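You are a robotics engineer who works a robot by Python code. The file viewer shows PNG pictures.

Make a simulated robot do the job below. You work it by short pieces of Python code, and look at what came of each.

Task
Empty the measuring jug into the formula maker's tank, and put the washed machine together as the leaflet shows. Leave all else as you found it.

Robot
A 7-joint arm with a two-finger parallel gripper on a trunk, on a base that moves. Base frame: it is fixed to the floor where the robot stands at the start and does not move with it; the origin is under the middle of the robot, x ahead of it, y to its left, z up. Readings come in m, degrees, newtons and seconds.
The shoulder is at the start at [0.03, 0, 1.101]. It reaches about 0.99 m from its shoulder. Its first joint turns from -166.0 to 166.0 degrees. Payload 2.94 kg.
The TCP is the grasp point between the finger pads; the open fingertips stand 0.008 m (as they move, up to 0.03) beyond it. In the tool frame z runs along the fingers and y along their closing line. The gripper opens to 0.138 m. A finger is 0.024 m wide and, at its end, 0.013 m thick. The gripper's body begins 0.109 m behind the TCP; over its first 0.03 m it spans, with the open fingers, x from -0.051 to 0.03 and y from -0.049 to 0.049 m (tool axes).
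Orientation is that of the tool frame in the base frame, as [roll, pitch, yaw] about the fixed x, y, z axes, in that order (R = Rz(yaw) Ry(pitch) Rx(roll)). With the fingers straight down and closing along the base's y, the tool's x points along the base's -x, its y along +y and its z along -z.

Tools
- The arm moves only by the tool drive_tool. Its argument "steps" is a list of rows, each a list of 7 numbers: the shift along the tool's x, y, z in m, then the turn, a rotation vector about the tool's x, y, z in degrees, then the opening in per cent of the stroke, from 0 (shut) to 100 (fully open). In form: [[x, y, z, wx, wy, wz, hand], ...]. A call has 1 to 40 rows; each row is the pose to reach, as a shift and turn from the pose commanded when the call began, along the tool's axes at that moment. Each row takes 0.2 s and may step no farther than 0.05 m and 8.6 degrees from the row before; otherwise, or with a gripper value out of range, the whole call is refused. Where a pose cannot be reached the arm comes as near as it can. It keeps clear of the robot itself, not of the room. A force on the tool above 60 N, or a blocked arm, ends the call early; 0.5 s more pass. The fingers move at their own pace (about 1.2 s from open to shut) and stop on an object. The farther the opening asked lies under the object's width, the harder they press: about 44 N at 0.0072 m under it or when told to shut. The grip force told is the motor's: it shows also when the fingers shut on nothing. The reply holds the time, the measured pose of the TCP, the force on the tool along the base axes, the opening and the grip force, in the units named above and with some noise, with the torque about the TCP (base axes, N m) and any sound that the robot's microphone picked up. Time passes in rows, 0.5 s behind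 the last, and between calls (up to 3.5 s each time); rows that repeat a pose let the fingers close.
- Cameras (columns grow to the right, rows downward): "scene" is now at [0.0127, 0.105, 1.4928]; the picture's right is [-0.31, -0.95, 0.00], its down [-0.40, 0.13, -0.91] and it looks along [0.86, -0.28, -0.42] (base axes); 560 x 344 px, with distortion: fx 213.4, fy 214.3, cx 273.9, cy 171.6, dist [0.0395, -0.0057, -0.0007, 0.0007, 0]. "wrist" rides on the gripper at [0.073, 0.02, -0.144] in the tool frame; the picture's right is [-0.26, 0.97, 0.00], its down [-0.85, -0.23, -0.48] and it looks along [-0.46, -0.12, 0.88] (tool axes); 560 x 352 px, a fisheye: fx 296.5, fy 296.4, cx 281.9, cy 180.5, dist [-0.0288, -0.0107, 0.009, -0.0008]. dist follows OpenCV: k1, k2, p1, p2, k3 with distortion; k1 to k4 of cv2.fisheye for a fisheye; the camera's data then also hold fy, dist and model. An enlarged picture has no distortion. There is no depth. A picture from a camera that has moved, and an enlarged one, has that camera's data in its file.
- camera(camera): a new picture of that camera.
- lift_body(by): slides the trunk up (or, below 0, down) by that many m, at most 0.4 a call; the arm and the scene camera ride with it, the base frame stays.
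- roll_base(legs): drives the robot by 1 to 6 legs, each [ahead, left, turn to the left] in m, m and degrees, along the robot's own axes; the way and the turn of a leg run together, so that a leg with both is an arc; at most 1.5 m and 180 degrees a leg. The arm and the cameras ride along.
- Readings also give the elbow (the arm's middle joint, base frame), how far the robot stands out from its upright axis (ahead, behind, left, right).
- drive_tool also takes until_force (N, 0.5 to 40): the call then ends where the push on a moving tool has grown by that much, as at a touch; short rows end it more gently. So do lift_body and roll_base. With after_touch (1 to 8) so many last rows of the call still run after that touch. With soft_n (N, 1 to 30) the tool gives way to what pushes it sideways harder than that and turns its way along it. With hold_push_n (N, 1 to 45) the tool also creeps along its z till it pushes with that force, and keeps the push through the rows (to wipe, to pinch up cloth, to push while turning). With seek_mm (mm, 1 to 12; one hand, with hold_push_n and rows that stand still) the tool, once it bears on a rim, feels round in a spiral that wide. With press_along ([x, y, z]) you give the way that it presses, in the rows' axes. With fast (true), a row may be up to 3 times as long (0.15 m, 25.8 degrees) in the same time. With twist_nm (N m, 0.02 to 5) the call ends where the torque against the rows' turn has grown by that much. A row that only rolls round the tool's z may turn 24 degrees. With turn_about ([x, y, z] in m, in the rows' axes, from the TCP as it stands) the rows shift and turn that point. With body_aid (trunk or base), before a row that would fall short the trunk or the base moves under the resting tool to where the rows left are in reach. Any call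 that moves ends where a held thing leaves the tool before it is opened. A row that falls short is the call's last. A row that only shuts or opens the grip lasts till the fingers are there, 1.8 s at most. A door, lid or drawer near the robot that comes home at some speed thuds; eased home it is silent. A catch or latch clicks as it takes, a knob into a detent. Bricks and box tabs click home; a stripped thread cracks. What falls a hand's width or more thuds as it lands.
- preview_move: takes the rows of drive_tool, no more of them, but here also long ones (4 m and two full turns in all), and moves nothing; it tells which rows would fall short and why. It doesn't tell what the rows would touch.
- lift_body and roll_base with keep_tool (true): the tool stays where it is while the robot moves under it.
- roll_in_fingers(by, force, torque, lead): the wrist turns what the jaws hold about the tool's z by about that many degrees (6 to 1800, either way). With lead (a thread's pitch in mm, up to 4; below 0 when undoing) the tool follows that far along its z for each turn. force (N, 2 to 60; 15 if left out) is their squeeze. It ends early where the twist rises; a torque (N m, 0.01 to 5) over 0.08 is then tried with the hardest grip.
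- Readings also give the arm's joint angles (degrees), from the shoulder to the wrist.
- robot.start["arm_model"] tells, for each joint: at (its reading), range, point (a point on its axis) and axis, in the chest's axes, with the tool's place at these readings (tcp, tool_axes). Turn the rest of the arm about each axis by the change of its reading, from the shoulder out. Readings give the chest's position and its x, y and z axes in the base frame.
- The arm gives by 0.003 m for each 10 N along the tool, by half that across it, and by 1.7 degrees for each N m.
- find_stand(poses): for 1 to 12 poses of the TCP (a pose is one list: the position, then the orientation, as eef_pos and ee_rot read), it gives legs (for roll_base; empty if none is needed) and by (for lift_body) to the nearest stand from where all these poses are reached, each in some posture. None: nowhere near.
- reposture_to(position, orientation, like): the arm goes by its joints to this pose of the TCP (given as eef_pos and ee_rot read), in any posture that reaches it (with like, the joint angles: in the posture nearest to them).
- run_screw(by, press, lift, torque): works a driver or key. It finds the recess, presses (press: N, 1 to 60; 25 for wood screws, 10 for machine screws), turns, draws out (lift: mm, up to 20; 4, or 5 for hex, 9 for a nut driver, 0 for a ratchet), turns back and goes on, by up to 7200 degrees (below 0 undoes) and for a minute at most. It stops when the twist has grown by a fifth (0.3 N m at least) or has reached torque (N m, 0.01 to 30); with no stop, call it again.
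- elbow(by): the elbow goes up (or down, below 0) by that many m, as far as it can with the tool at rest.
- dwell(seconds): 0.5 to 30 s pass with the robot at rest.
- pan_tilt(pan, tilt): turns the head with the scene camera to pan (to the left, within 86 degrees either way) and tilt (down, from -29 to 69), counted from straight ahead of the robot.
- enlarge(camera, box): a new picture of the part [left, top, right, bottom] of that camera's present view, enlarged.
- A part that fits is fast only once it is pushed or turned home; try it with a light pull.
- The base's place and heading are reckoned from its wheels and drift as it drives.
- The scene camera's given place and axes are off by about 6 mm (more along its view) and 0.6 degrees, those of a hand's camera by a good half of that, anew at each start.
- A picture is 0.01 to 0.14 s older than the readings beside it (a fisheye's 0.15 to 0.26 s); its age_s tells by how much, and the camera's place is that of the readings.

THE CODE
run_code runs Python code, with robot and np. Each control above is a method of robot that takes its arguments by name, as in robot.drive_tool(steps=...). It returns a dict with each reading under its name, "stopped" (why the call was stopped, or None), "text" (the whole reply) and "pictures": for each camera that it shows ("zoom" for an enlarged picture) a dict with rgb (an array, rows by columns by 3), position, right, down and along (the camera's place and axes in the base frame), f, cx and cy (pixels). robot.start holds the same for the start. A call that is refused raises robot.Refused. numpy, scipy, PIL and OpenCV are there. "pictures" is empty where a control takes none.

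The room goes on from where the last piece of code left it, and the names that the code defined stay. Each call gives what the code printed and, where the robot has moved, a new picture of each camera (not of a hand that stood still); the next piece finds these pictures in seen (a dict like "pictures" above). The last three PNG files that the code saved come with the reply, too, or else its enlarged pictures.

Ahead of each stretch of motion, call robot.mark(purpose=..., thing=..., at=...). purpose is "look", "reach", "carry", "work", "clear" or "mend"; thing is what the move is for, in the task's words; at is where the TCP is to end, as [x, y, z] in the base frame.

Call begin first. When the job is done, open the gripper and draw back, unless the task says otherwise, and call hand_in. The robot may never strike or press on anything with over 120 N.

Request:
begin()

```text
The code runs in /workdir/runs/start0.
clock: 0.0
eef_pos: [0.1641, -0.2957, 1.1]
ee_rot: [179.9, 0.0, -179.9]
contact_force: [-0.2, 0.5, 0.7]
wrist_torque: [0.01, -0.02, 0.03]
opening: 0.1378
finger_force: 0.1
joint angles: [10.8, -12.5, -47.6, 118.3, -9.8, 70.5, -54.4]
elbow: [-0.0291, -0.0156, 1.4564]
trunk travel left (down, up): [-0.321, 0.133]
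robot x, y, heading: [-0.0022, -0.0023, 0.0]
stands out: [0.283, 0.283, 0.283, 0.388]
chest position: [-0.0001, 0.0011, 1.1013]
chest axes: [[1.0, 0.0, 0.0], [0.0, 1.0, 0.0], [0.0, 0.0, 1.0]]
head pan, tilt: [-17.9, 25.1]
at 0 s; pictures: scene, wrist
```

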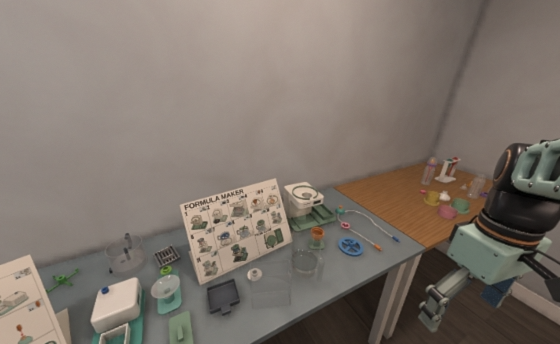

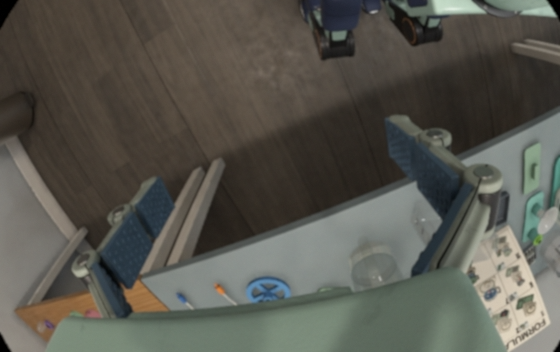

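```python
print(robot.start.keys())
print(robot.start['arm_model'])
from PIL import Image
def zoom(cam, box, name):
    r = robot.enlarge(camera=cam, box=box)
    p = r['pictures']['zoom']
    Image.fromarray(p['rgb']).save(name)
    print({k:v for k,v in p.items() if k!='rgb'}, p['rgb'].shape)
    return p
z1 = zoom('scene',[175,172,300,290],'a.png')
z2 = zoom('scene',[270,170,410,290],'b.png')
z3 = zoom('scene',[195,240,330,330],'c.png')
```

```text
dict_keys(['stopped', 'text', 'clock', 'eef_pos', 'ee_rot', 'contact_force', 'wrist_torque', 'opening', 'finger_force', 'joint angles', 'elbow', 'trunk travel left (down, up)', 'robot x, y, heading', 'stands out', 'chest position', 'chest axes', 'head pan, tilt', 'pictures', 'arm_model'])
{'at': [10.84, -12.54, -47.58, 118.29, -9.79, 70.5, -54.44], 'range': [[-164.0, 164.0], [-84.0, 118.0], [-147.0, 147.0], [2.0, 147.0], [-164.0, 164.0], [-115.0, 115.0], [-172.0, 172.0]], 'point': [[0.03, 0.0, -0.14], [0.03, 0.0, 0.0], [0.007, 0.0044, 0.1054], [-0.0294, -0.0143, 0.3564], [0.0338, -0.1128, 0.3508], [0.1643, -0.2953, 0.2714], [0.1643, -0.2953, 0.2014]], 'axis': [[0.0, 0.0, -1.0], [0.188, 0.9822, 0.0], [-0.2132, 0.0408, 0.9762], [0.8346, 0.527, 0.1603], [0.5482, -0.7668, -0.3338], [0.8135, 0.5816, 0.0], [0.0, 0.0, -1.0]], 'slides': [False, False, False, False, False, False, False], 'tcp': [0.1643, -0.2953, -0.0006], 'tool_axes': [[-1.0, 0.0, 0.0], [0.0, 1.0, 0.0], [0.0, 0.0, -1.0]]}
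{'position': array([0.0127, 0.105 , 1.4928]), 'right': array([-0.3076, -0.9515,  0.    ]), 'down': array([-0.403 ,  0.1303, -0.9059]), 'along': array([ 0.8619, -0.2787, -0.4236]), 'f': 631.0, 'cx': 386.5, 'cy': -1.3, 'age_s': 0.026} (344, 560, 3)
{'position': array([0.0127, 0.105 , 1.4928]), 'right': array([-0.3076, -0.9515,  0.    ]), 'down': array([-0.403 ,  0.1303, -0.9059]), 'along': array([ 0.8619, -0.2787, -0.4236]), 'f': 620.2, 'cx': 91.0, 'cy': 4.4, 'age_s': 0.026} (344, 560, 3)
{'position': array([0.0127, 0.105 , 1.4928]), 'right': array([-0.3076, -0.9515,  0.    ]), 'down': array([-0.403 ,  0.1303, -0.9059]), 'along': array([ 0.8619, -0.2787, -0.4236]), 'f': 839.8, 'cx': 324.4, 'cy': -266.3, 'age_s': 0.026} (344, 560, 3)
at 0 s; pictures: a.png, b.png, c.png
```

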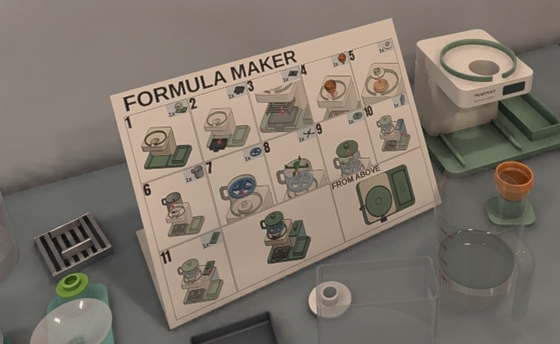

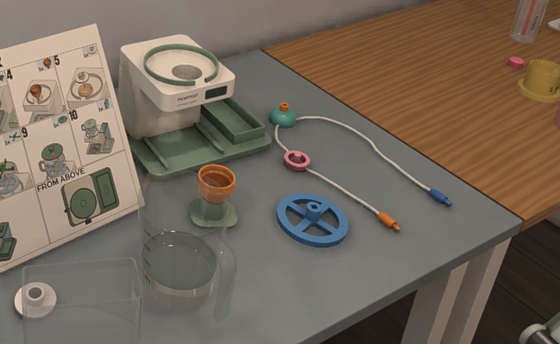

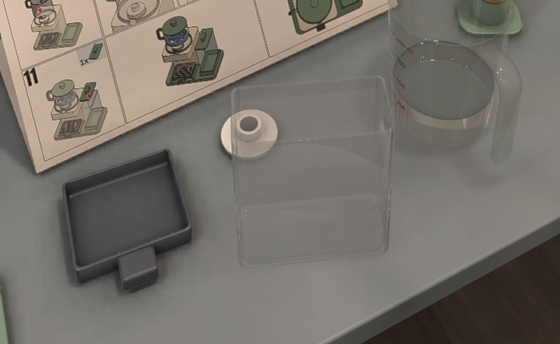

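```python
def zoom(cam, box, name, up=2, q=False):
    r = robot.enlarge(camera=cam, box=box)
    p = r['pictures']['zoom']
    im=Image.fromarray(p['rgb'])
    if name: im.resize((im.width*up,im.height*up),Image.LANCZOS).save(name)
    if q: print({k:v for k,v in p.items() if k!='rgb'}, p['rgb'].shape)
    return p
z1 = zoom('scene',[180,195,240,232],'a.png')
z2 = zoom('scene',[225,183,285,220],'b.png')
z3 = zoom('scene',[185,220,245,257],'c.png')
```

```text
at 0 s; pictures: a.png, b.png, c.png
```

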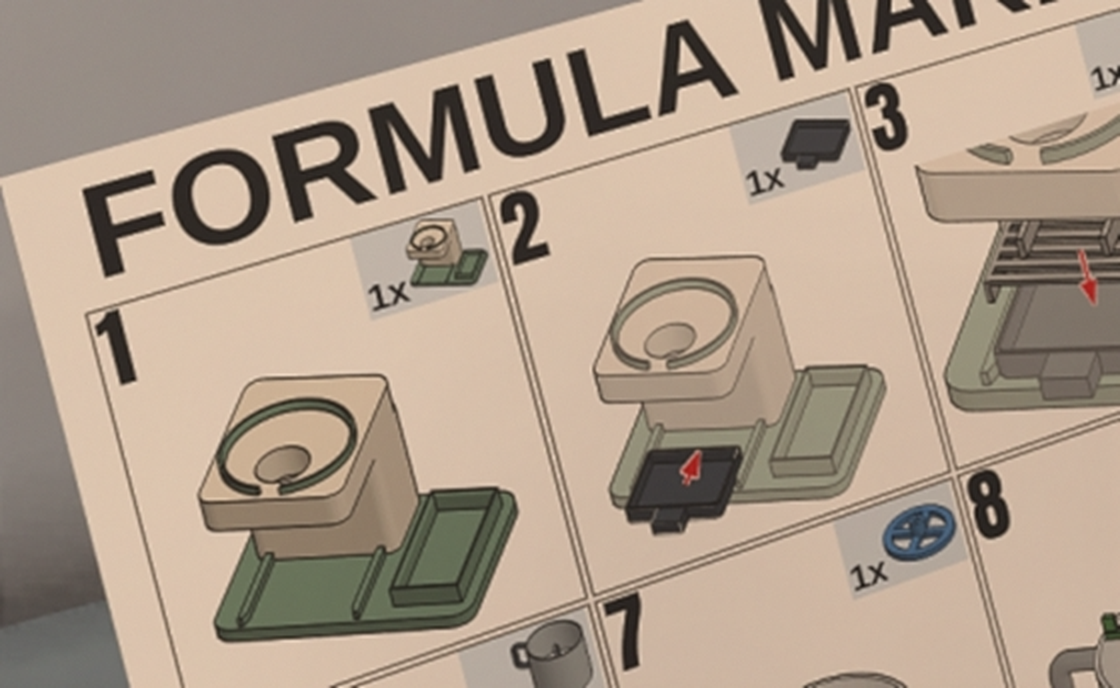

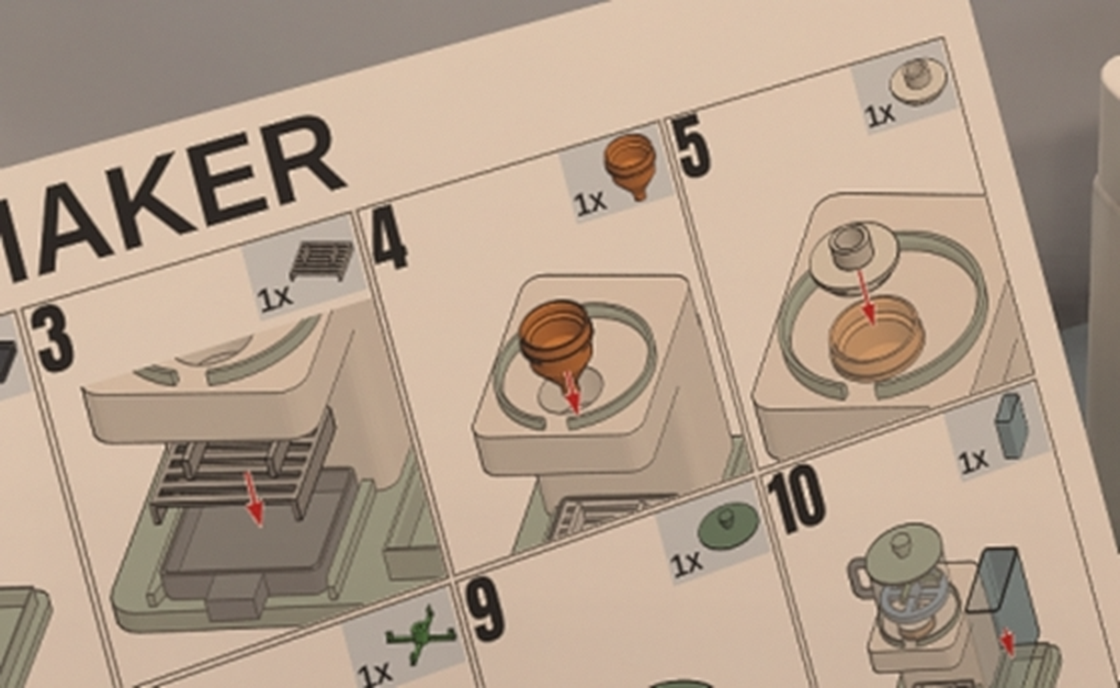

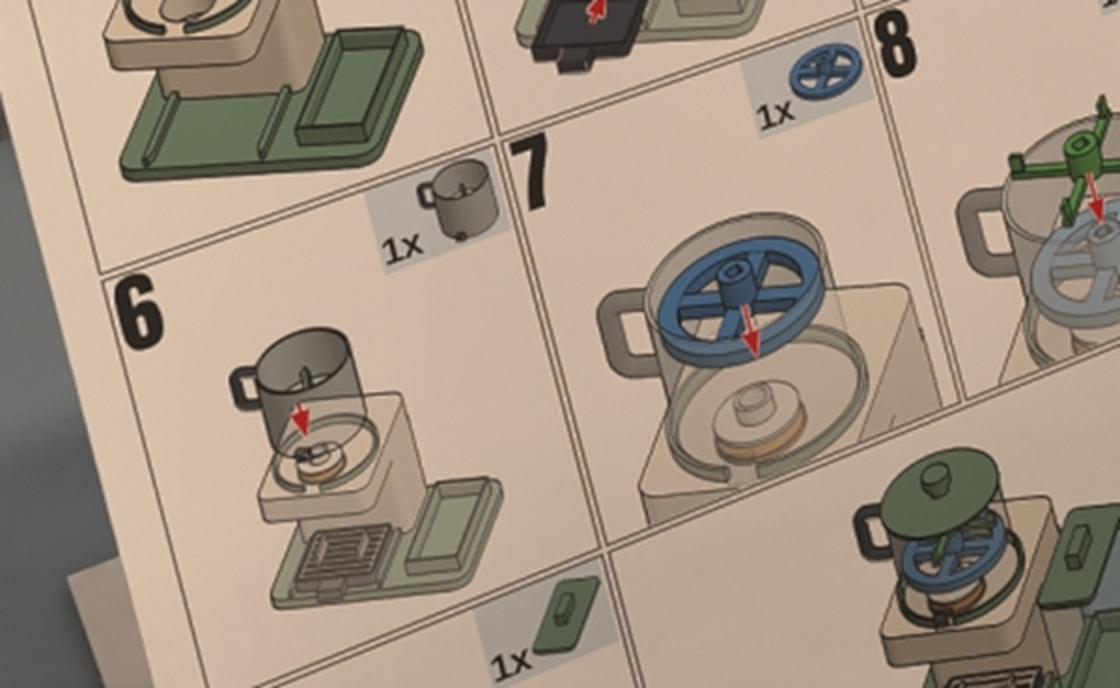

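```python
z1 = zoom('scene',[230,205,290,242],'a.png')
z2 = zoom('scene',[190,248,250,285],'b.png')
z3 = zoom('scene',[225,225,295,268],'c.png')
```

```text
at 0 s; pictures: a.png, b.png, c.png
```

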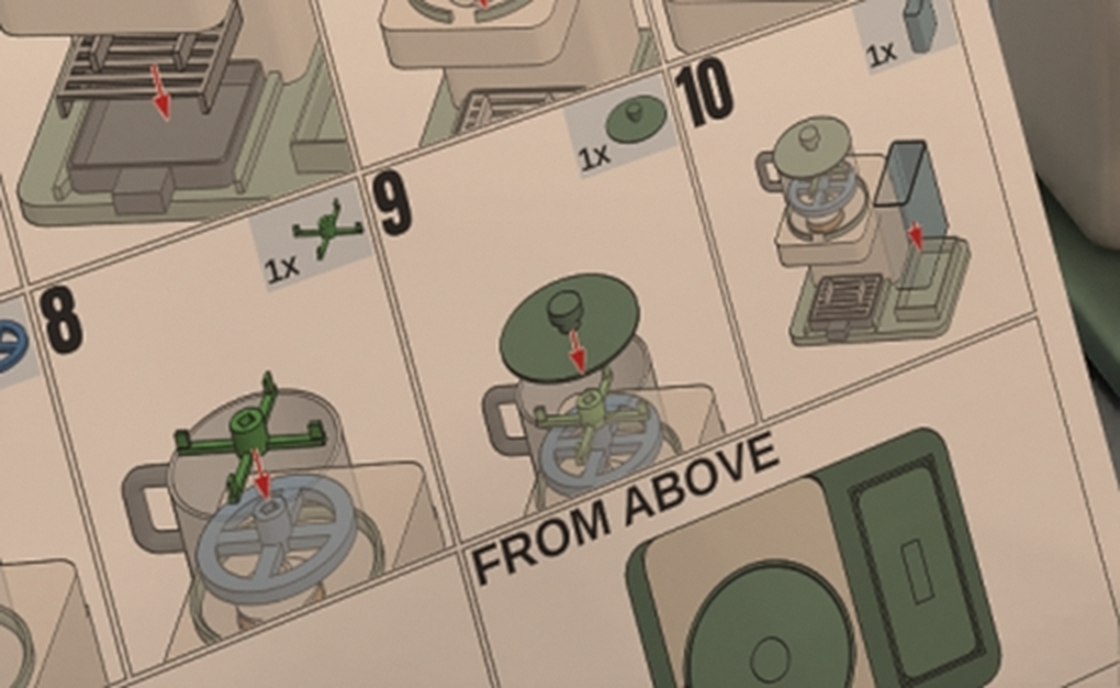

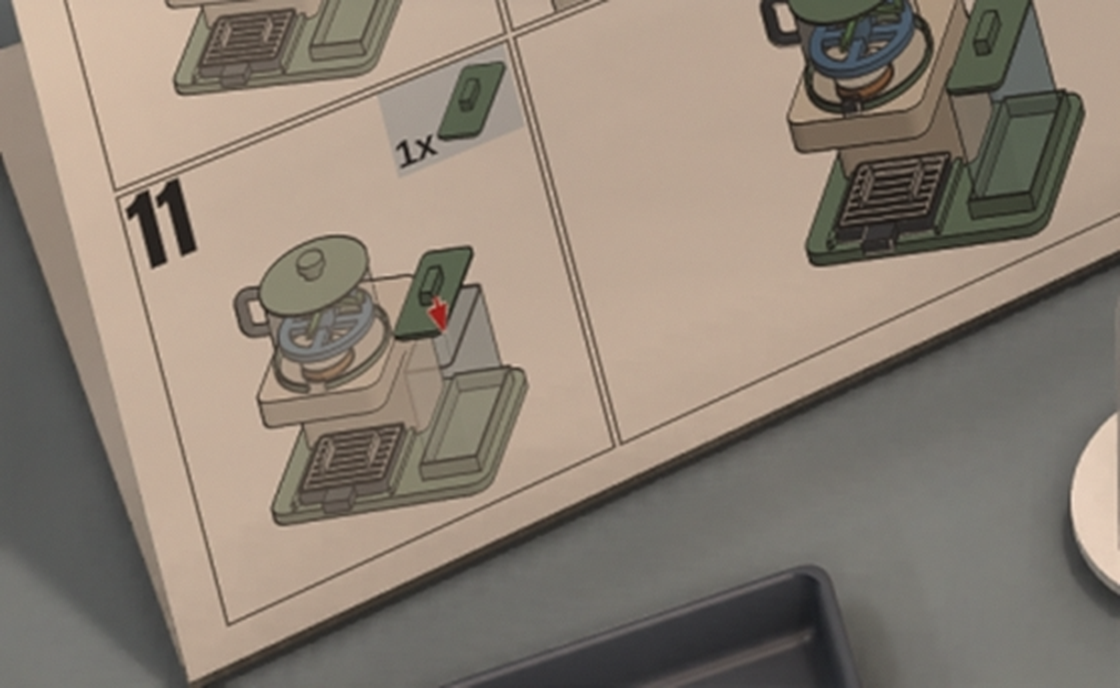

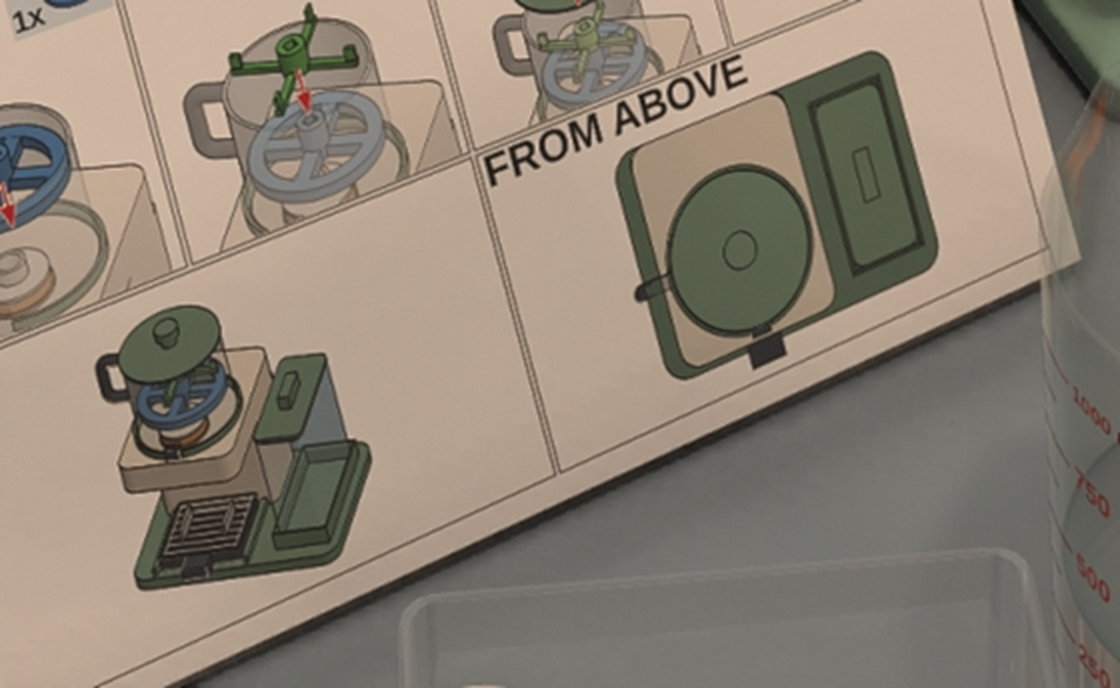

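```python
z1 = zoom('scene',[0,220,200,344],'a.png')
z2 = zoom('scene',[90,225,190,290],'b.png')
z3 = zoom('scene',[390,140,520,230],'c.png')
```

```text
at 0 s; pictures: a.png, b.png, c.png
```

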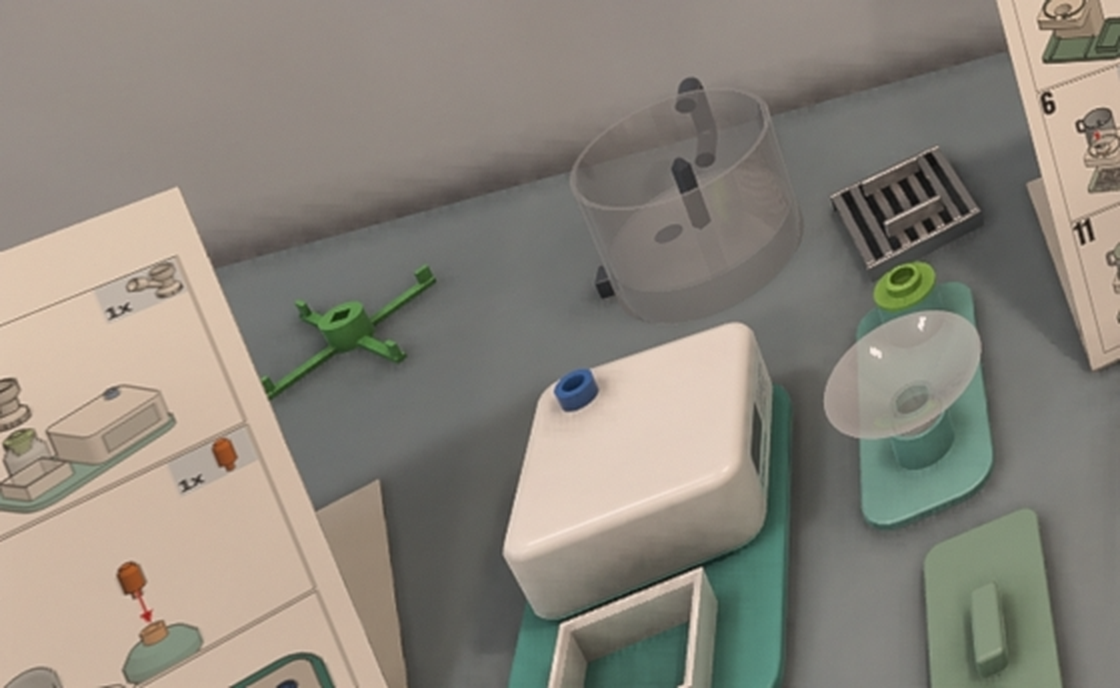

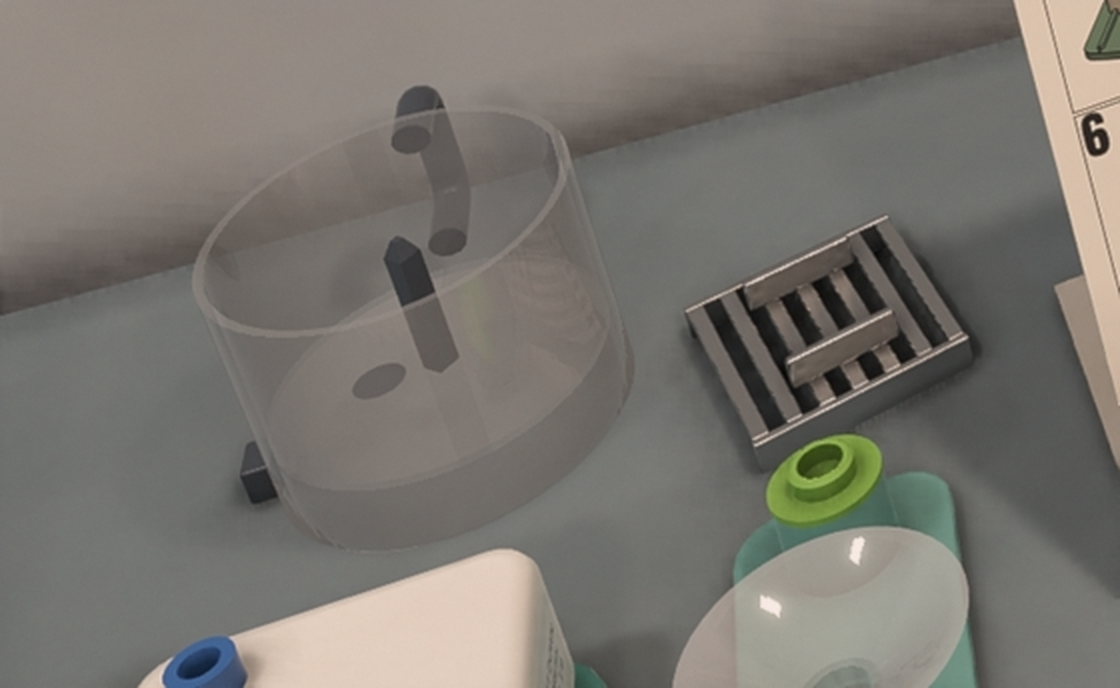

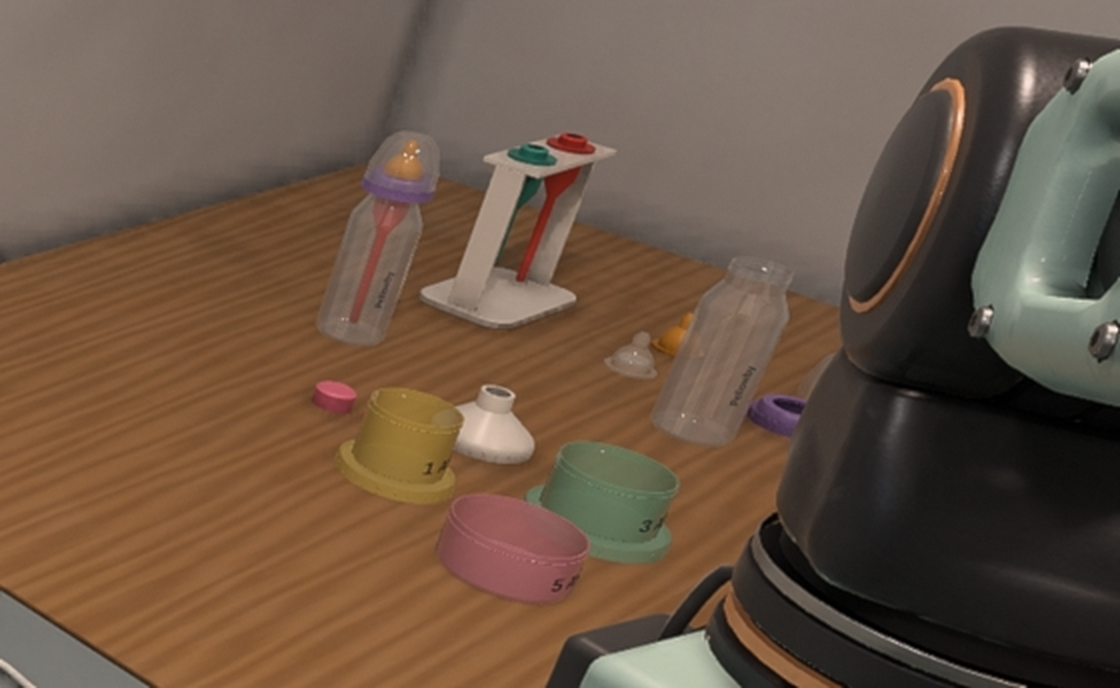

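```python
import pickle, cv2
from scipy.spatial.transform import Rotation as Rot
views={}
def tile(tag, cam, boxes):
    views[tag]=[]
    for b in boxes:
        views[tag].append(robot.enlarge(camera=cam, box=b)['pictures']['zoom'])
S0=robot.camera(camera='scene')['pictures']['scene']
print({k:v for k,v in S0.items() if k!='rgb'})
# keep sharp views from this head pose
V0={}
for n,b in dict(machine=[275,178,345,232],funnel=[295,220,345,255],wheel=[325,230,375,262],jug=[280,228,335,285],tank=[240,255,300,315],tray=[200,275,250,320],grate=[145,240,190,272],hopper=[98,228,158,278],stir=[42,262,88,295],tlid=[160,305,205,344]).items():
    V0[n]=robot.enlarge(camera='scene', box=b)['pictures']['zoom']
robot.mark(purpose='look', thing='parts of the formula maker', at=[0.164,-0.296,1.1])
r=robot.pan_tilt(pan=10, tilt=45)
print(r['text'])
```

```text
{'position': array([0.0127, 0.105 , 1.4928]), 'right': array([-0.3076, -0.9515,  0.    ]), 'down': array([-0.403 ,  0.1303, -0.9059]), 'along': array([ 0.8619, -0.2787, -0.4236]), 'f': 213.4, 'cx': 273.9, 'cy': 171.6, 'fy': 214.3, 'dist': array([ 0.0395, -0.0057, -0.0007,  0.0007,  0.    ]), 'model': 'radial', 'age_s': 0.026}
clock: 2.1
eef_pos: [0.1641, -0.2957, 1.1]
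ee_rot: [179.9, 0.0, -179.9]
contact_force: [0.3, 0.8, 0.0]
wrist_torque: [0.02, 0.0, 0.0]
opening: 0.1378
finger_force: 0.1
joint angles: [10.8, -12.5, -47.6, 118.3, -9.8, 70.5, -54.4]
elbow: [-0.0291, -0.0156, 1.4564]
trunk travel left (down, up): [-0.321, 0.133]
robot x, y, heading: [-0.0022, -0.0023, 0.0]
stands out: [0.283, 0.283, 0.283, 0.388]
chest position: [-0.0001, 0.0011, 1.1013]
chest axes: [[1.0, 0.0, 0.0], [0.0, 1.0, 0.0], [0.0, 0.0, 1.0]]
head pan, tilt: [9.9, 45.0]
at 2 s; pictures: scene, wrist, 022_zoom.png, 023_zoom.png, 024_zoom.png
```

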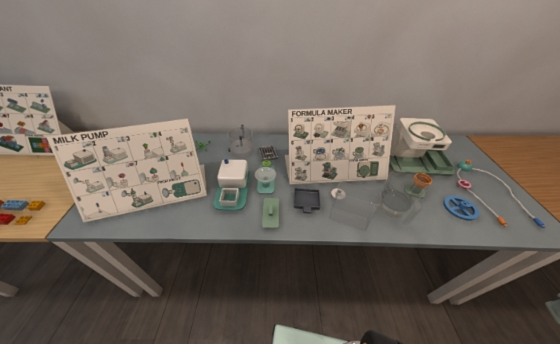

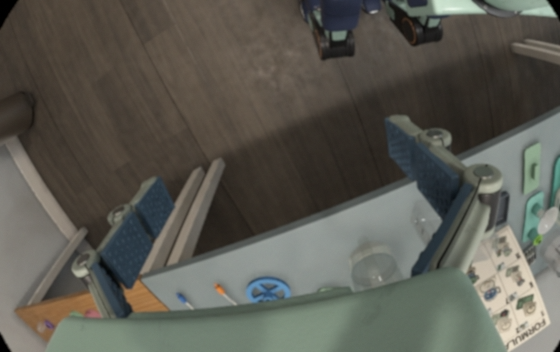

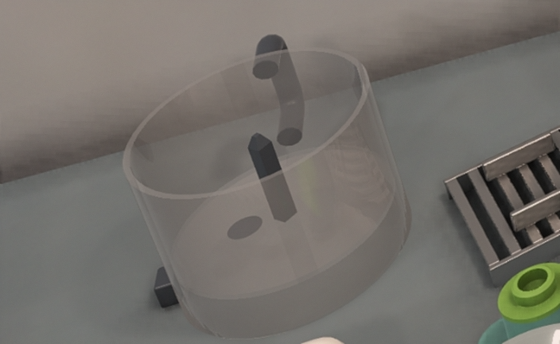

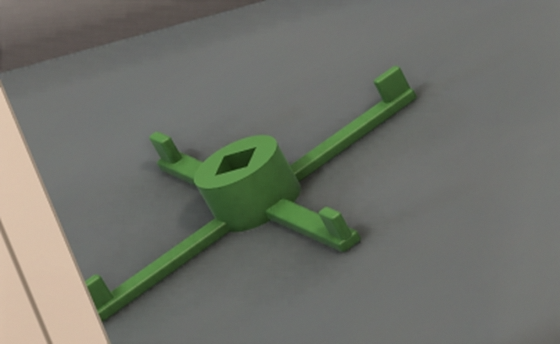

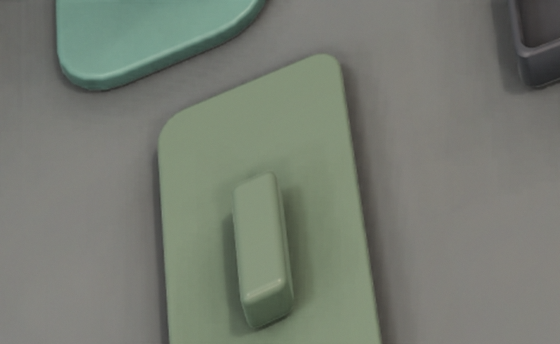

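```python
S1=seen['scene']
print({k:v for k,v in S1.items() if k!='rgb'})
z1 = zoom('scene',[40,100,280,250],'a.png')
z2 = zoom('scene',[190,100,400,240],'b.png')
z3 = zoom('scene',[350,100,560,240],'c.png')
```

```text
{'position': array([0.0042, 0.1497, 1.4608]), 'right': array([ 0.1721, -0.9851,  0.    ]), 'down': array([-0.6961, -0.1216, -0.7076]), 'along': array([ 0.697 ,  0.1218, -0.7066]), 'f': 213.4, 'cx': 273.9, 'cy': 171.6, 'fy': 214.3, 'dist': array([ 0.0395, -0.0057, -0.0007,  0.0007,  0.    ]), 'model': 'radial', 'age_s': 0.026}
at 2 s; pictures: a.png, b.png, c.png
```

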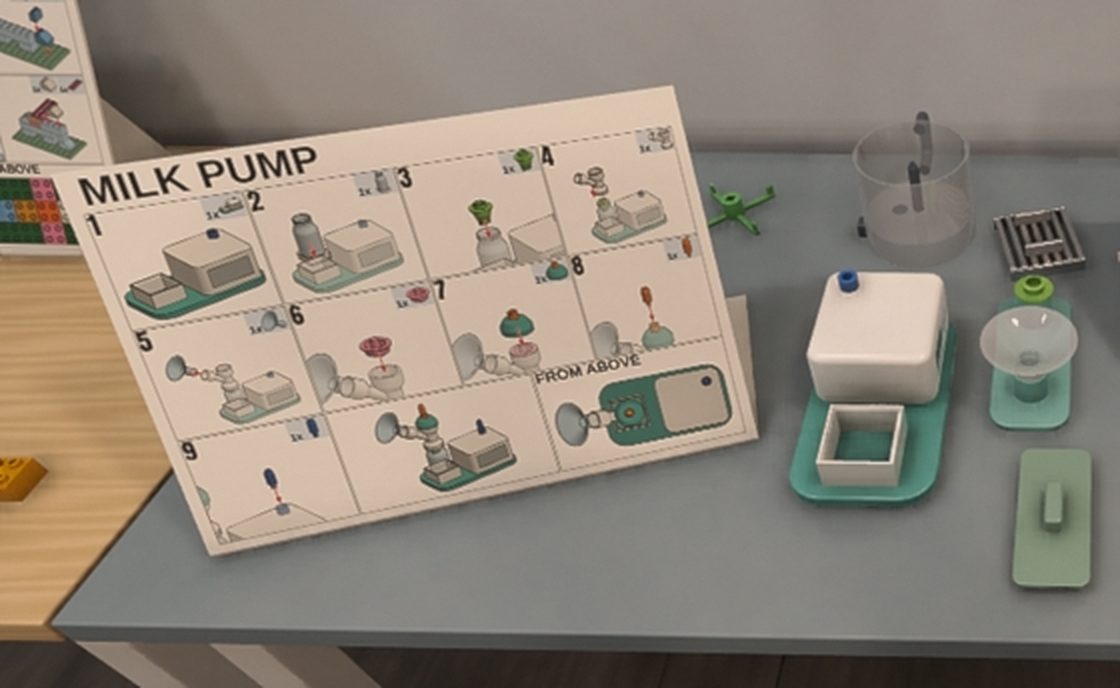

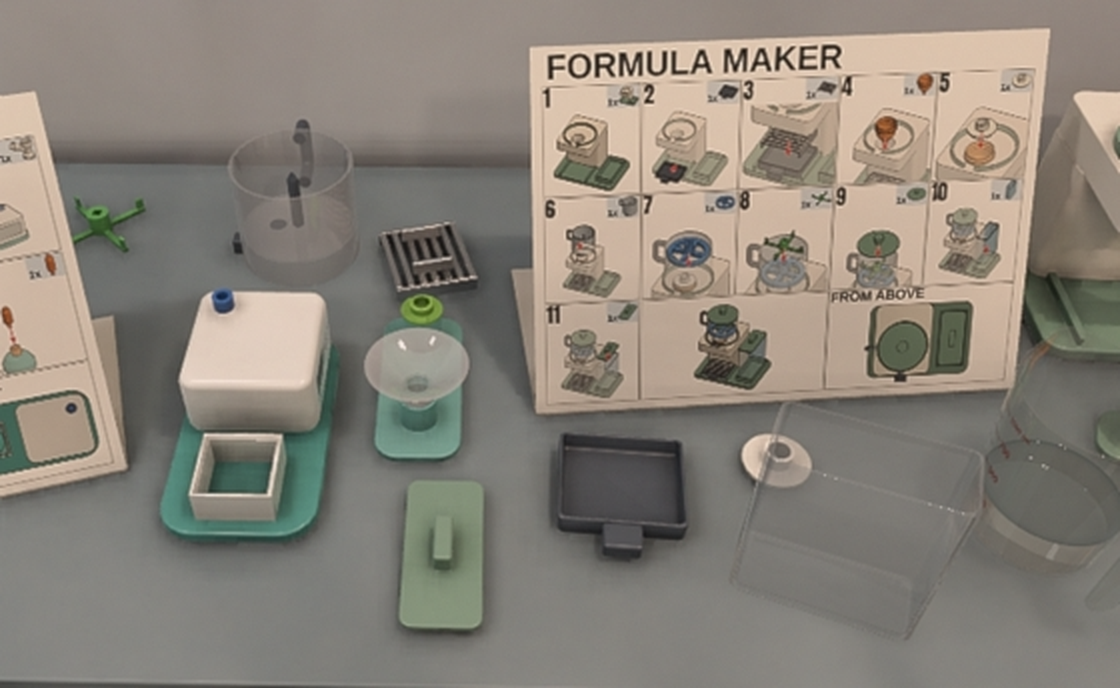

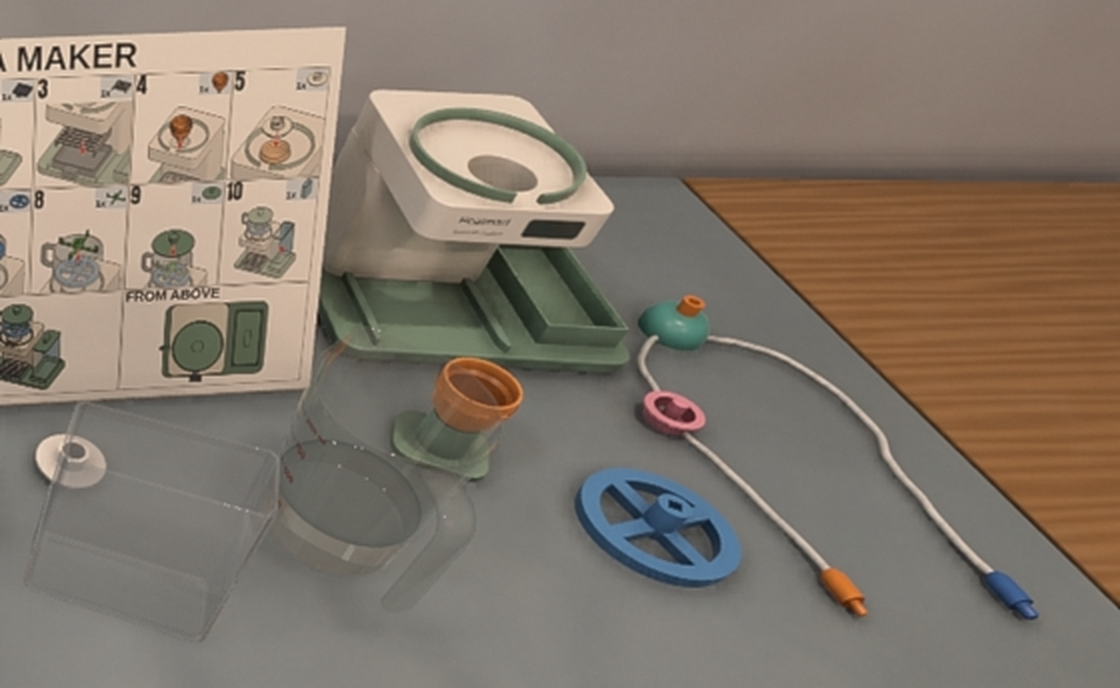

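```python
def ray(p,u,v):
    fx=p['f']; fy=p.get('fy',fx)
    K=np.array([[fx,0,p['cx']],[0,fy,p['cy']],[0,0,1.]])
    pt=np.array([[[u,v]]],float)
    m=p.get('model')
    if m is None or p.get('dist') is None: x,y=(u-p['cx'])/fx,(v-p['cy'])/fy
    elif m=='radial': x,y=cv2.undistortPoints(pt,K,np.array(p['dist'],float))[0,0]
    else: x,y=cv2.fisheye.undistortPoints(pt,K,np.array(p['dist'],float))[0,0]
    d=x*np.array(p['right'])+y*np.array(p['down'])+np.array(p['along'])
    return np.array(p['position'],float), d/np.linalg.norm(d)
def proj(p,X):
    X=np.atleast_2d(np.array(X,float))-np.array(p['position'])
    c=np.stack([X@np.array(p['right']),X@np.array(p['down']),X@np.array(p['along'])],1)
    fx=p['f']; fy=p.get('fy',fx)
    K=np.array([[fx,0,p['cx']],[0,fy,p['cy']],[0,0,1.]])
    m=p.get('model')
    if m is None or p.get('dist') is None: return np.stack([fx*c[:,0]/c[:,2]+p['cx'],fy*c[:,1]/c[:,2]+p['cy']],1)
    if m=='radial': return cv2.projectPoints(c,np.zeros(3),np.zeros(3),K,np.array(p['dist'],float))[0][:,0]
    return cv2.fisheye.projectPoints(c[None],np.zeros(3),np.zeros(3),K,np.array(p['dist'],float))[0][0]
def onz(p,u,v,z):
    o,d=ray(p,u,v); return o+d*(z-o[2])/d[2]
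def tri(*obs):
    A=np.zeros((3,3));b=np.zeros(3);R=[]
    for p,u,v in obs:
        o,d=ray(p,u,v); M=np.eye(3)-np.outer(d,d); A+=M;b+=M@o;R.append((M,o))
    X=np.linalg.solve(A,b)
    return X,[round(float(np.linalg.norm(M@(X-o))),4) for M,o in R]
np.set_printoptions(precision=4,suppress=True)
W0=seen['wrist']
print({k:v for k,v in W0.items() if k!='rgb'})
V1={}
for n,b in dict(machine=[385,113,465,178],funnel=[395,165,450,200],wheel=[435,190,490,225],jug=[365,168,435,230],tank=[320,182,390,235],tray=[282,183,338,218],cover=[315,178,365,210],grate=[242,138,295,170],hopper=[212,118,272,160],stir=[180,130,230,162],tlid=[240,193,302,233]).items():
    V1[n]=robot.enlarge(camera='scene', box=b)['pictures']['zoom']
za=zoom('scene',[435,180,550,240],'a.png')
zb=zoom('wrist',[165,255,305,320],'b.png',q=True)
```

```text
{'position': array([ 0.0914, -0.2747,  1.2448]), 'right': array([ 0.2621,  0.9651, -0.0014]), 'down': array([ 0.849 , -0.23  ,  0.4759]), 'along': array([ 0.4589, -0.1259, -0.8795]), 'f': 296.5, 'cx': 281.9, 'cy': 180.5, 'fy': 296.4, 'dist': array([-0.0288, -0.0107,  0.009 , -0.0008]), 'model': 'fisheye', 'age_s': 0.216}
{'position': array([ 0.0914, -0.2747,  1.2448]), 'right': array([ 0.2621,  0.9651, -0.0014]), 'down': array([ 0.849 , -0.23  ,  0.4759]), 'along': array([ 0.4589, -0.1259, -0.8795]), 'f': 1027.2, 'cx': 472.3, 'cy': -134.7, 'age_s': 0.216} (560, 560, 3)
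at 2 s; pictures: a.png, b.png
```

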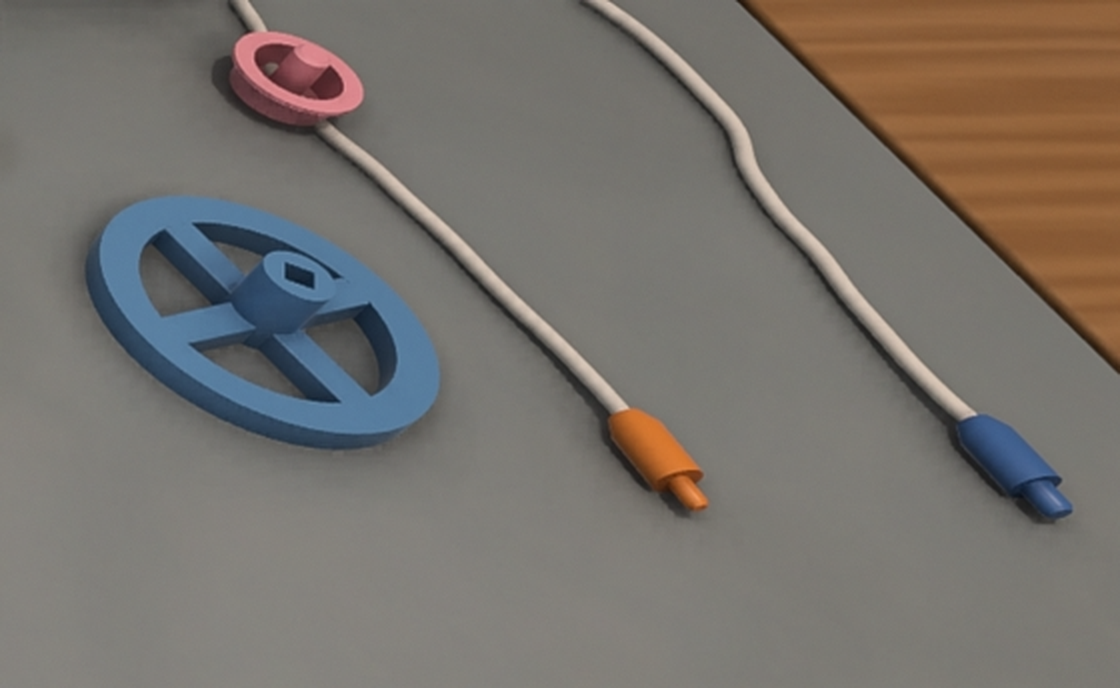

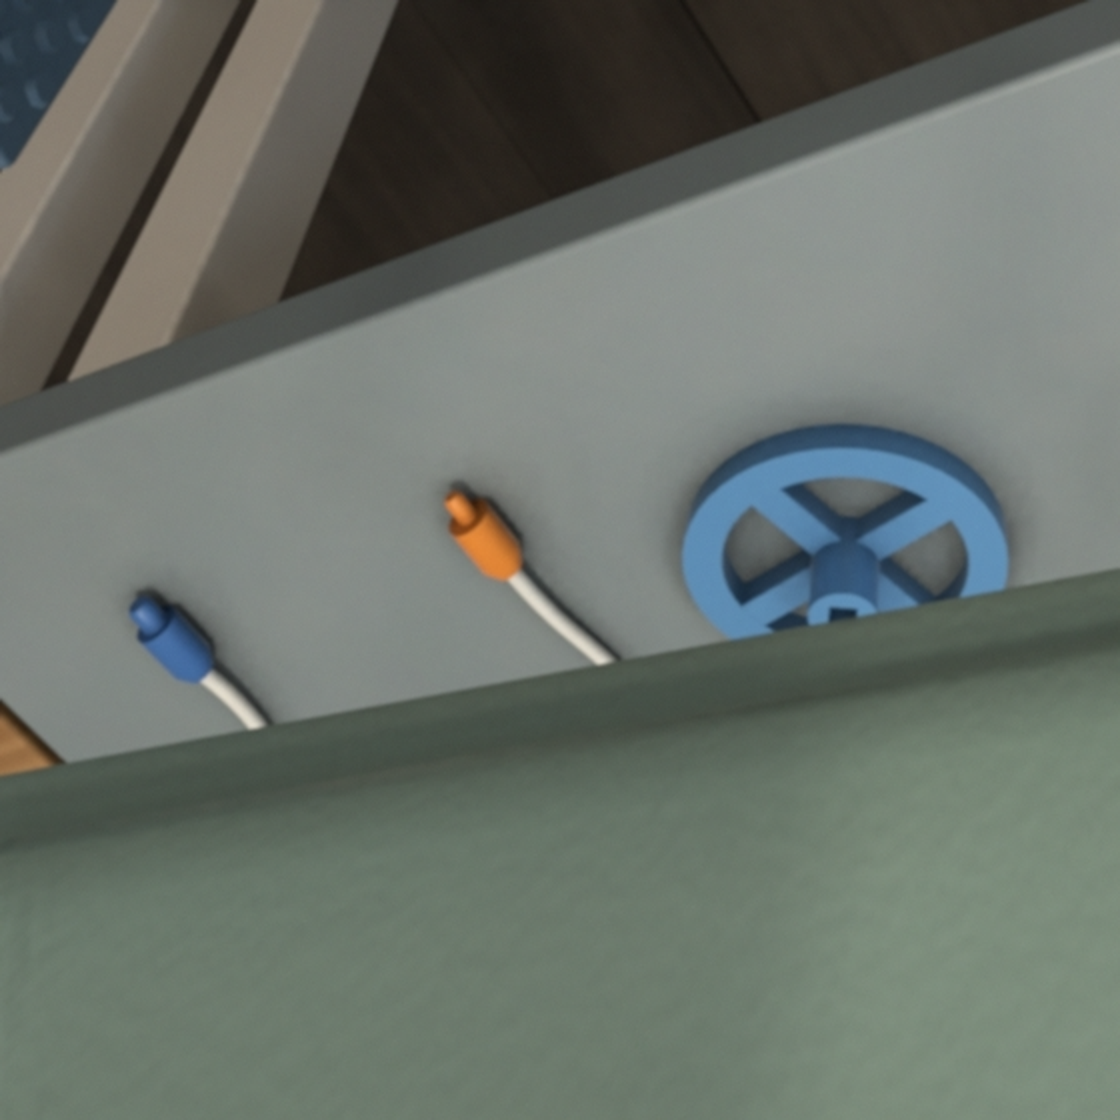

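```python
def o2(p,u,v): return (p,u/2-.25,v/2-.25)
print(tri(o2(za,699,505),o2(zb,454,499)))
print(tri(o2(za,1060,510),o2(zb,143,607)))
print(tri(o2(za,620,410),o2(zb,514,575)))
print(tri(o2(za,299,274),o2(zb,843,617)))
for z in (0.72,0.75):
  print('z',z)
  for n,(u,v) in dict(tblFL=(47,237),tblFR=(558,248),tblBR=(470,136),tblB=(250,133),leafL=(290,184),leafR=(388,180),tray=(306,201),cover=(338,194),tank=(350,220),jug=(394,207),funnel=(417,189),wheel=(461,208),tlid=(271,213),grate=(268,154),hopper=(242,148),stir=(203,147),mFL=(395,170),mFR=(455,174)).items():
    print(n,onz(S1,u,v,z))
```

```text
(array([ 0.5278, -0.5456,  0.8117]), [0.0032, 0.0032])
(array([ 0.5364, -0.647 ,  0.8225]), [0.0028, 0.0028])
(array([ 0.5644, -0.5405,  0.8109]), [0.0033, 0.0033])
(array([ 0.5928, -0.4431,  0.8257]), [0.0022, 0.0022])
z 0.72
tblFL [0.2587 1.0379 0.72  ]
tblFR [ 0.5344 -0.7613  0.72  ]
tblBR [ 1.2066 -0.7711  0.72  ]
tblB [1.0307 0.4742 0.72  ]
leafL [0.6679 0.1898 0.72  ]
leafR [ 0.7719 -0.2575  0.72  ]
tray [0.5827 0.1103 0.72  ]
cover [ 0.6459 -0.0264  0.72  ]
tank [ 0.5193 -0.0679  0.72  ]
jug [ 0.6159 -0.2513  0.72  ]
funnel [ 0.7366 -0.3716  0.72  ]
wheel [ 0.659  -0.5142  0.72  ]
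tlid [0.4965 0.2479 0.72  ]
grate [0.8602 0.3313 0.72  ]
hopper [0.8853 0.4822 0.72  ]
stir [0.856  0.6961 0.72  ]
mFL [ 0.8473 -0.3035  0.72  ]
mFR [ 0.866 -0.57   0.72 ]
z 0.75
tblFL [0.2484 1.0019 0.75  ]
tblFR [ 0.5129 -0.7244  0.75  ]
tblBR [ 1.1579 -0.7338  0.75  ]
tblB [0.9892 0.4611 0.75  ]
leafL [0.641  0.1882 0.75  ]
leafR [ 0.7408 -0.241   0.75  ]
tray [0.5593 0.1119 0.75  ]
cover [ 0.62   -0.0192  0.75  ]
tank [ 0.4984 -0.0591  0.75  ]
jug [ 0.5912 -0.2351  0.75  ]
funnel [ 0.7069 -0.3505  0.75  ]
wheel [ 0.6325 -0.4873  0.75  ]
tlid [0.4766 0.2439 0.75  ]
grate [0.8256 0.324  0.75  ]
hopper [0.8496 0.4688 0.75  ]
stir [0.8215 0.674  0.75  ]
mFL [ 0.8131 -0.2851  0.75  ]
mFR [ 0.8311 -0.5409  0.75  ]
at 2 s; pictures: none, as the robot has not moved
```

```python
def ortho(p,z,xr,yr,res=0.001,name=None,grid=0.05,T=None):
    xs=np.arange(xr[1],xr[0],-res); ys=np.arange(yr[1],yr[0],-res)
    X,Y=np.meshgrid(xs,ys,indexing='ij')
    P=np.stack([X.ravel(),Y.ravel(),np.full(X.size,z)],1)
    if T is not None: P=T(P)
    uv=proj(p,P).astype(np.float32).reshape(X.shape+(2,))
    im=cv2.remap(np.ascontiguousarray(p['rgb']),uv[...,0],uv[...,1],cv2.INTER_CUBIC)
    if grid:
        ov=im.copy()
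        for x in np.arange(np.ceil(xr[0]/grid)*grid,xr[1],grid):
            r=int(round((xr[1]-x)/res)); cv2.line(ov,(0,r),(im.shape[1],r),(255,255,0),1)
        for y in np.arange(np.ceil(yr[0]/grid)*grid,yr[1],grid):
            c=int(round((yr[1]-y)/res)); cv2.line(ov,(c,0),(c,im.shape[0]),(255,255,0),1)
        im=cv2.addWeighted(im,.75,ov,.25,0)
        for x in np.arange(np.ceil(xr[0]/grid)*grid,xr[1],grid):
            r=int(round((xr[1]-x)/res)); cv2.putText(im,'%.2f'%x,(0,r-2),0,.4,(255,255,0),1)
        for y in np.arange(np.ceil(yr[0]/grid)*grid,yr[1],grid):
            c=int(round((yr[1]-y)/res)); cv2.putText(im,'%.2f'%y,(c+1,12),0,.4,(255,255,0),1)
    if name: Image.fromarray(im).save(name)
    return im
_=ortho(S1,0.80,(0.15,1.15),(-0.8,1.0),0.0012,'a.png',grid=0.1)
zz=zoom('scene',[230,300,420,344],'b.png')
```

```text
at 2 s; pictures: a.png, b.png
```

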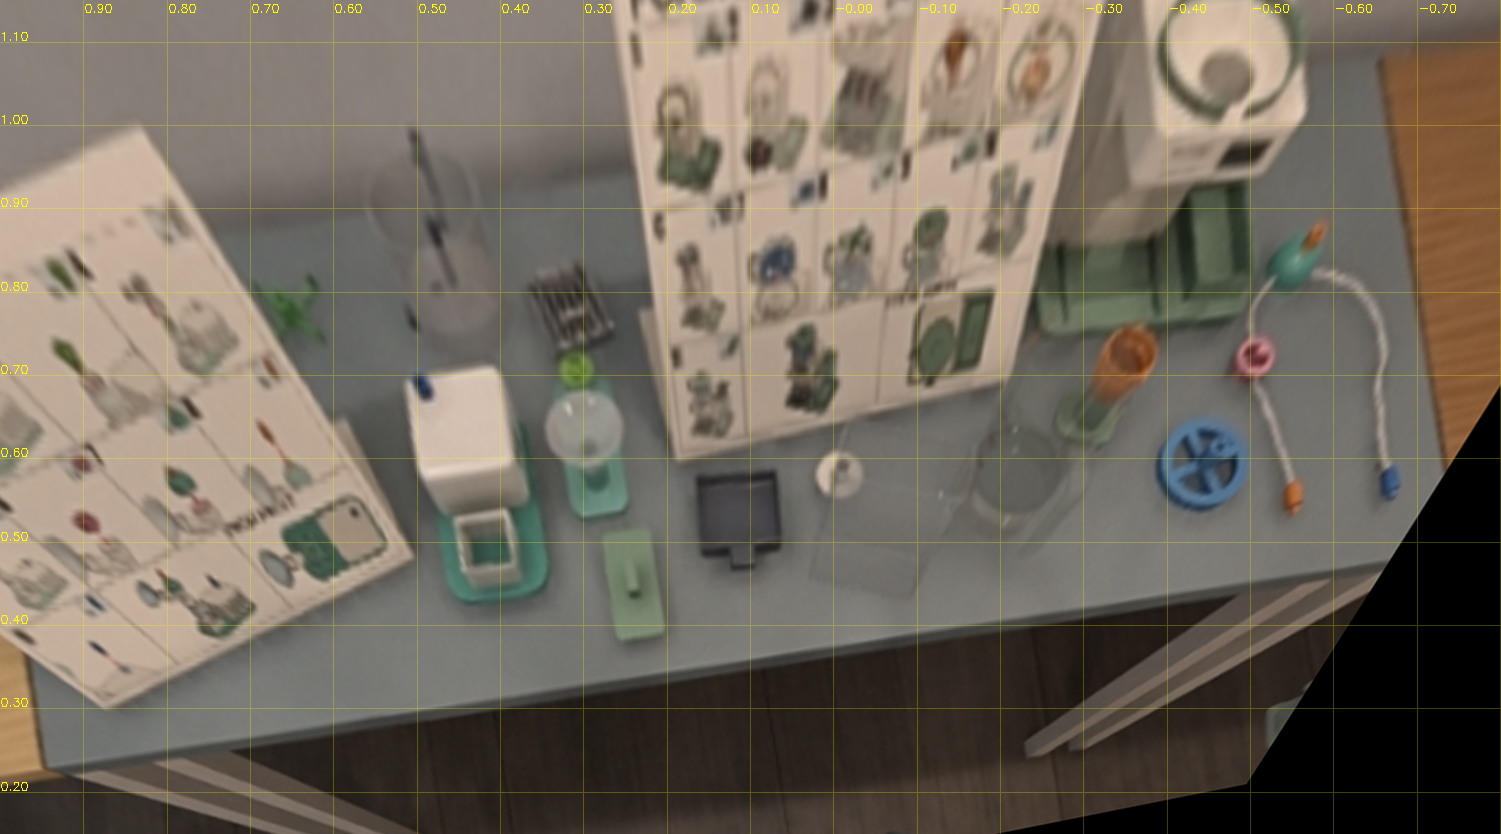

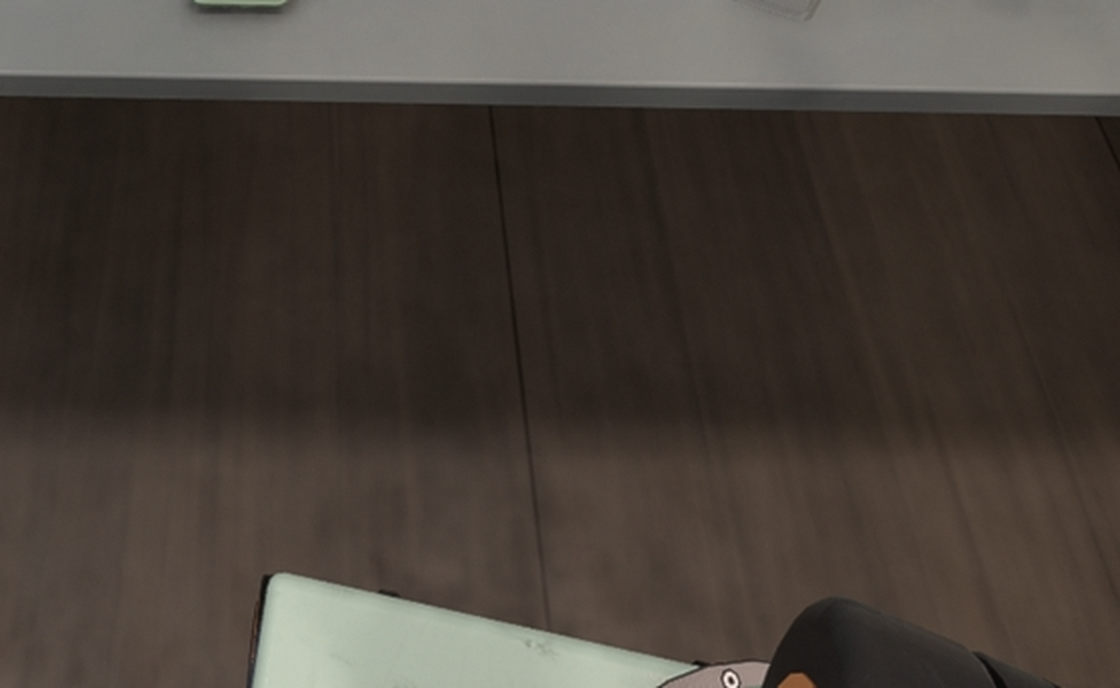

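```python
zz=zoom('wrist',[270,0,560,130],'b.png')
def pose(p,yaw=9): return list(p)+[180,0,180+yaw]
for P in ([0.80,0.45,0.9],[0.78,0.64,0.82],[0.78,0.31,0.82],[0.81,-0.33,1.15],[0.87,-0.45,1.05],[0.9,0,0.82],[1.0,0,0.82]):
    r=robot.find_stand(poses=[pose(P)])
    print(P,r['text'])
```

```text
[0.8, 0.45, 0.9] legs: [[0.375, 0.3, 0.0], [0.0, 0.0, 15.0]]
by: -0.3
[0.78, 0.64, 0.82] legs: [[0.3, 0.45, 0.0]]
by: -0.3
[0.78, 0.31, 0.82] legs: [[0.225, 0.15, 0.0]]
by: 0.0
[0.81, -0.33, 1.15] legs: [[0.3, -0.3, 0.0]]
by: 0.0
[0.87, -0.45, 1.05] legs: [[0.3, -0.375, 0.0]]
by: 0.1
[0.9, 0, 0.82] legs: [[0.375, 0.0, 0.0]]
by: -0.3
[1.0, 0, 0.82] legs: [[0.45, -0.075, 0.0], [0.0, 0.0, 15.0]]
by: -0.3
at 2 s; pictures: scene, wrist, b.png
```

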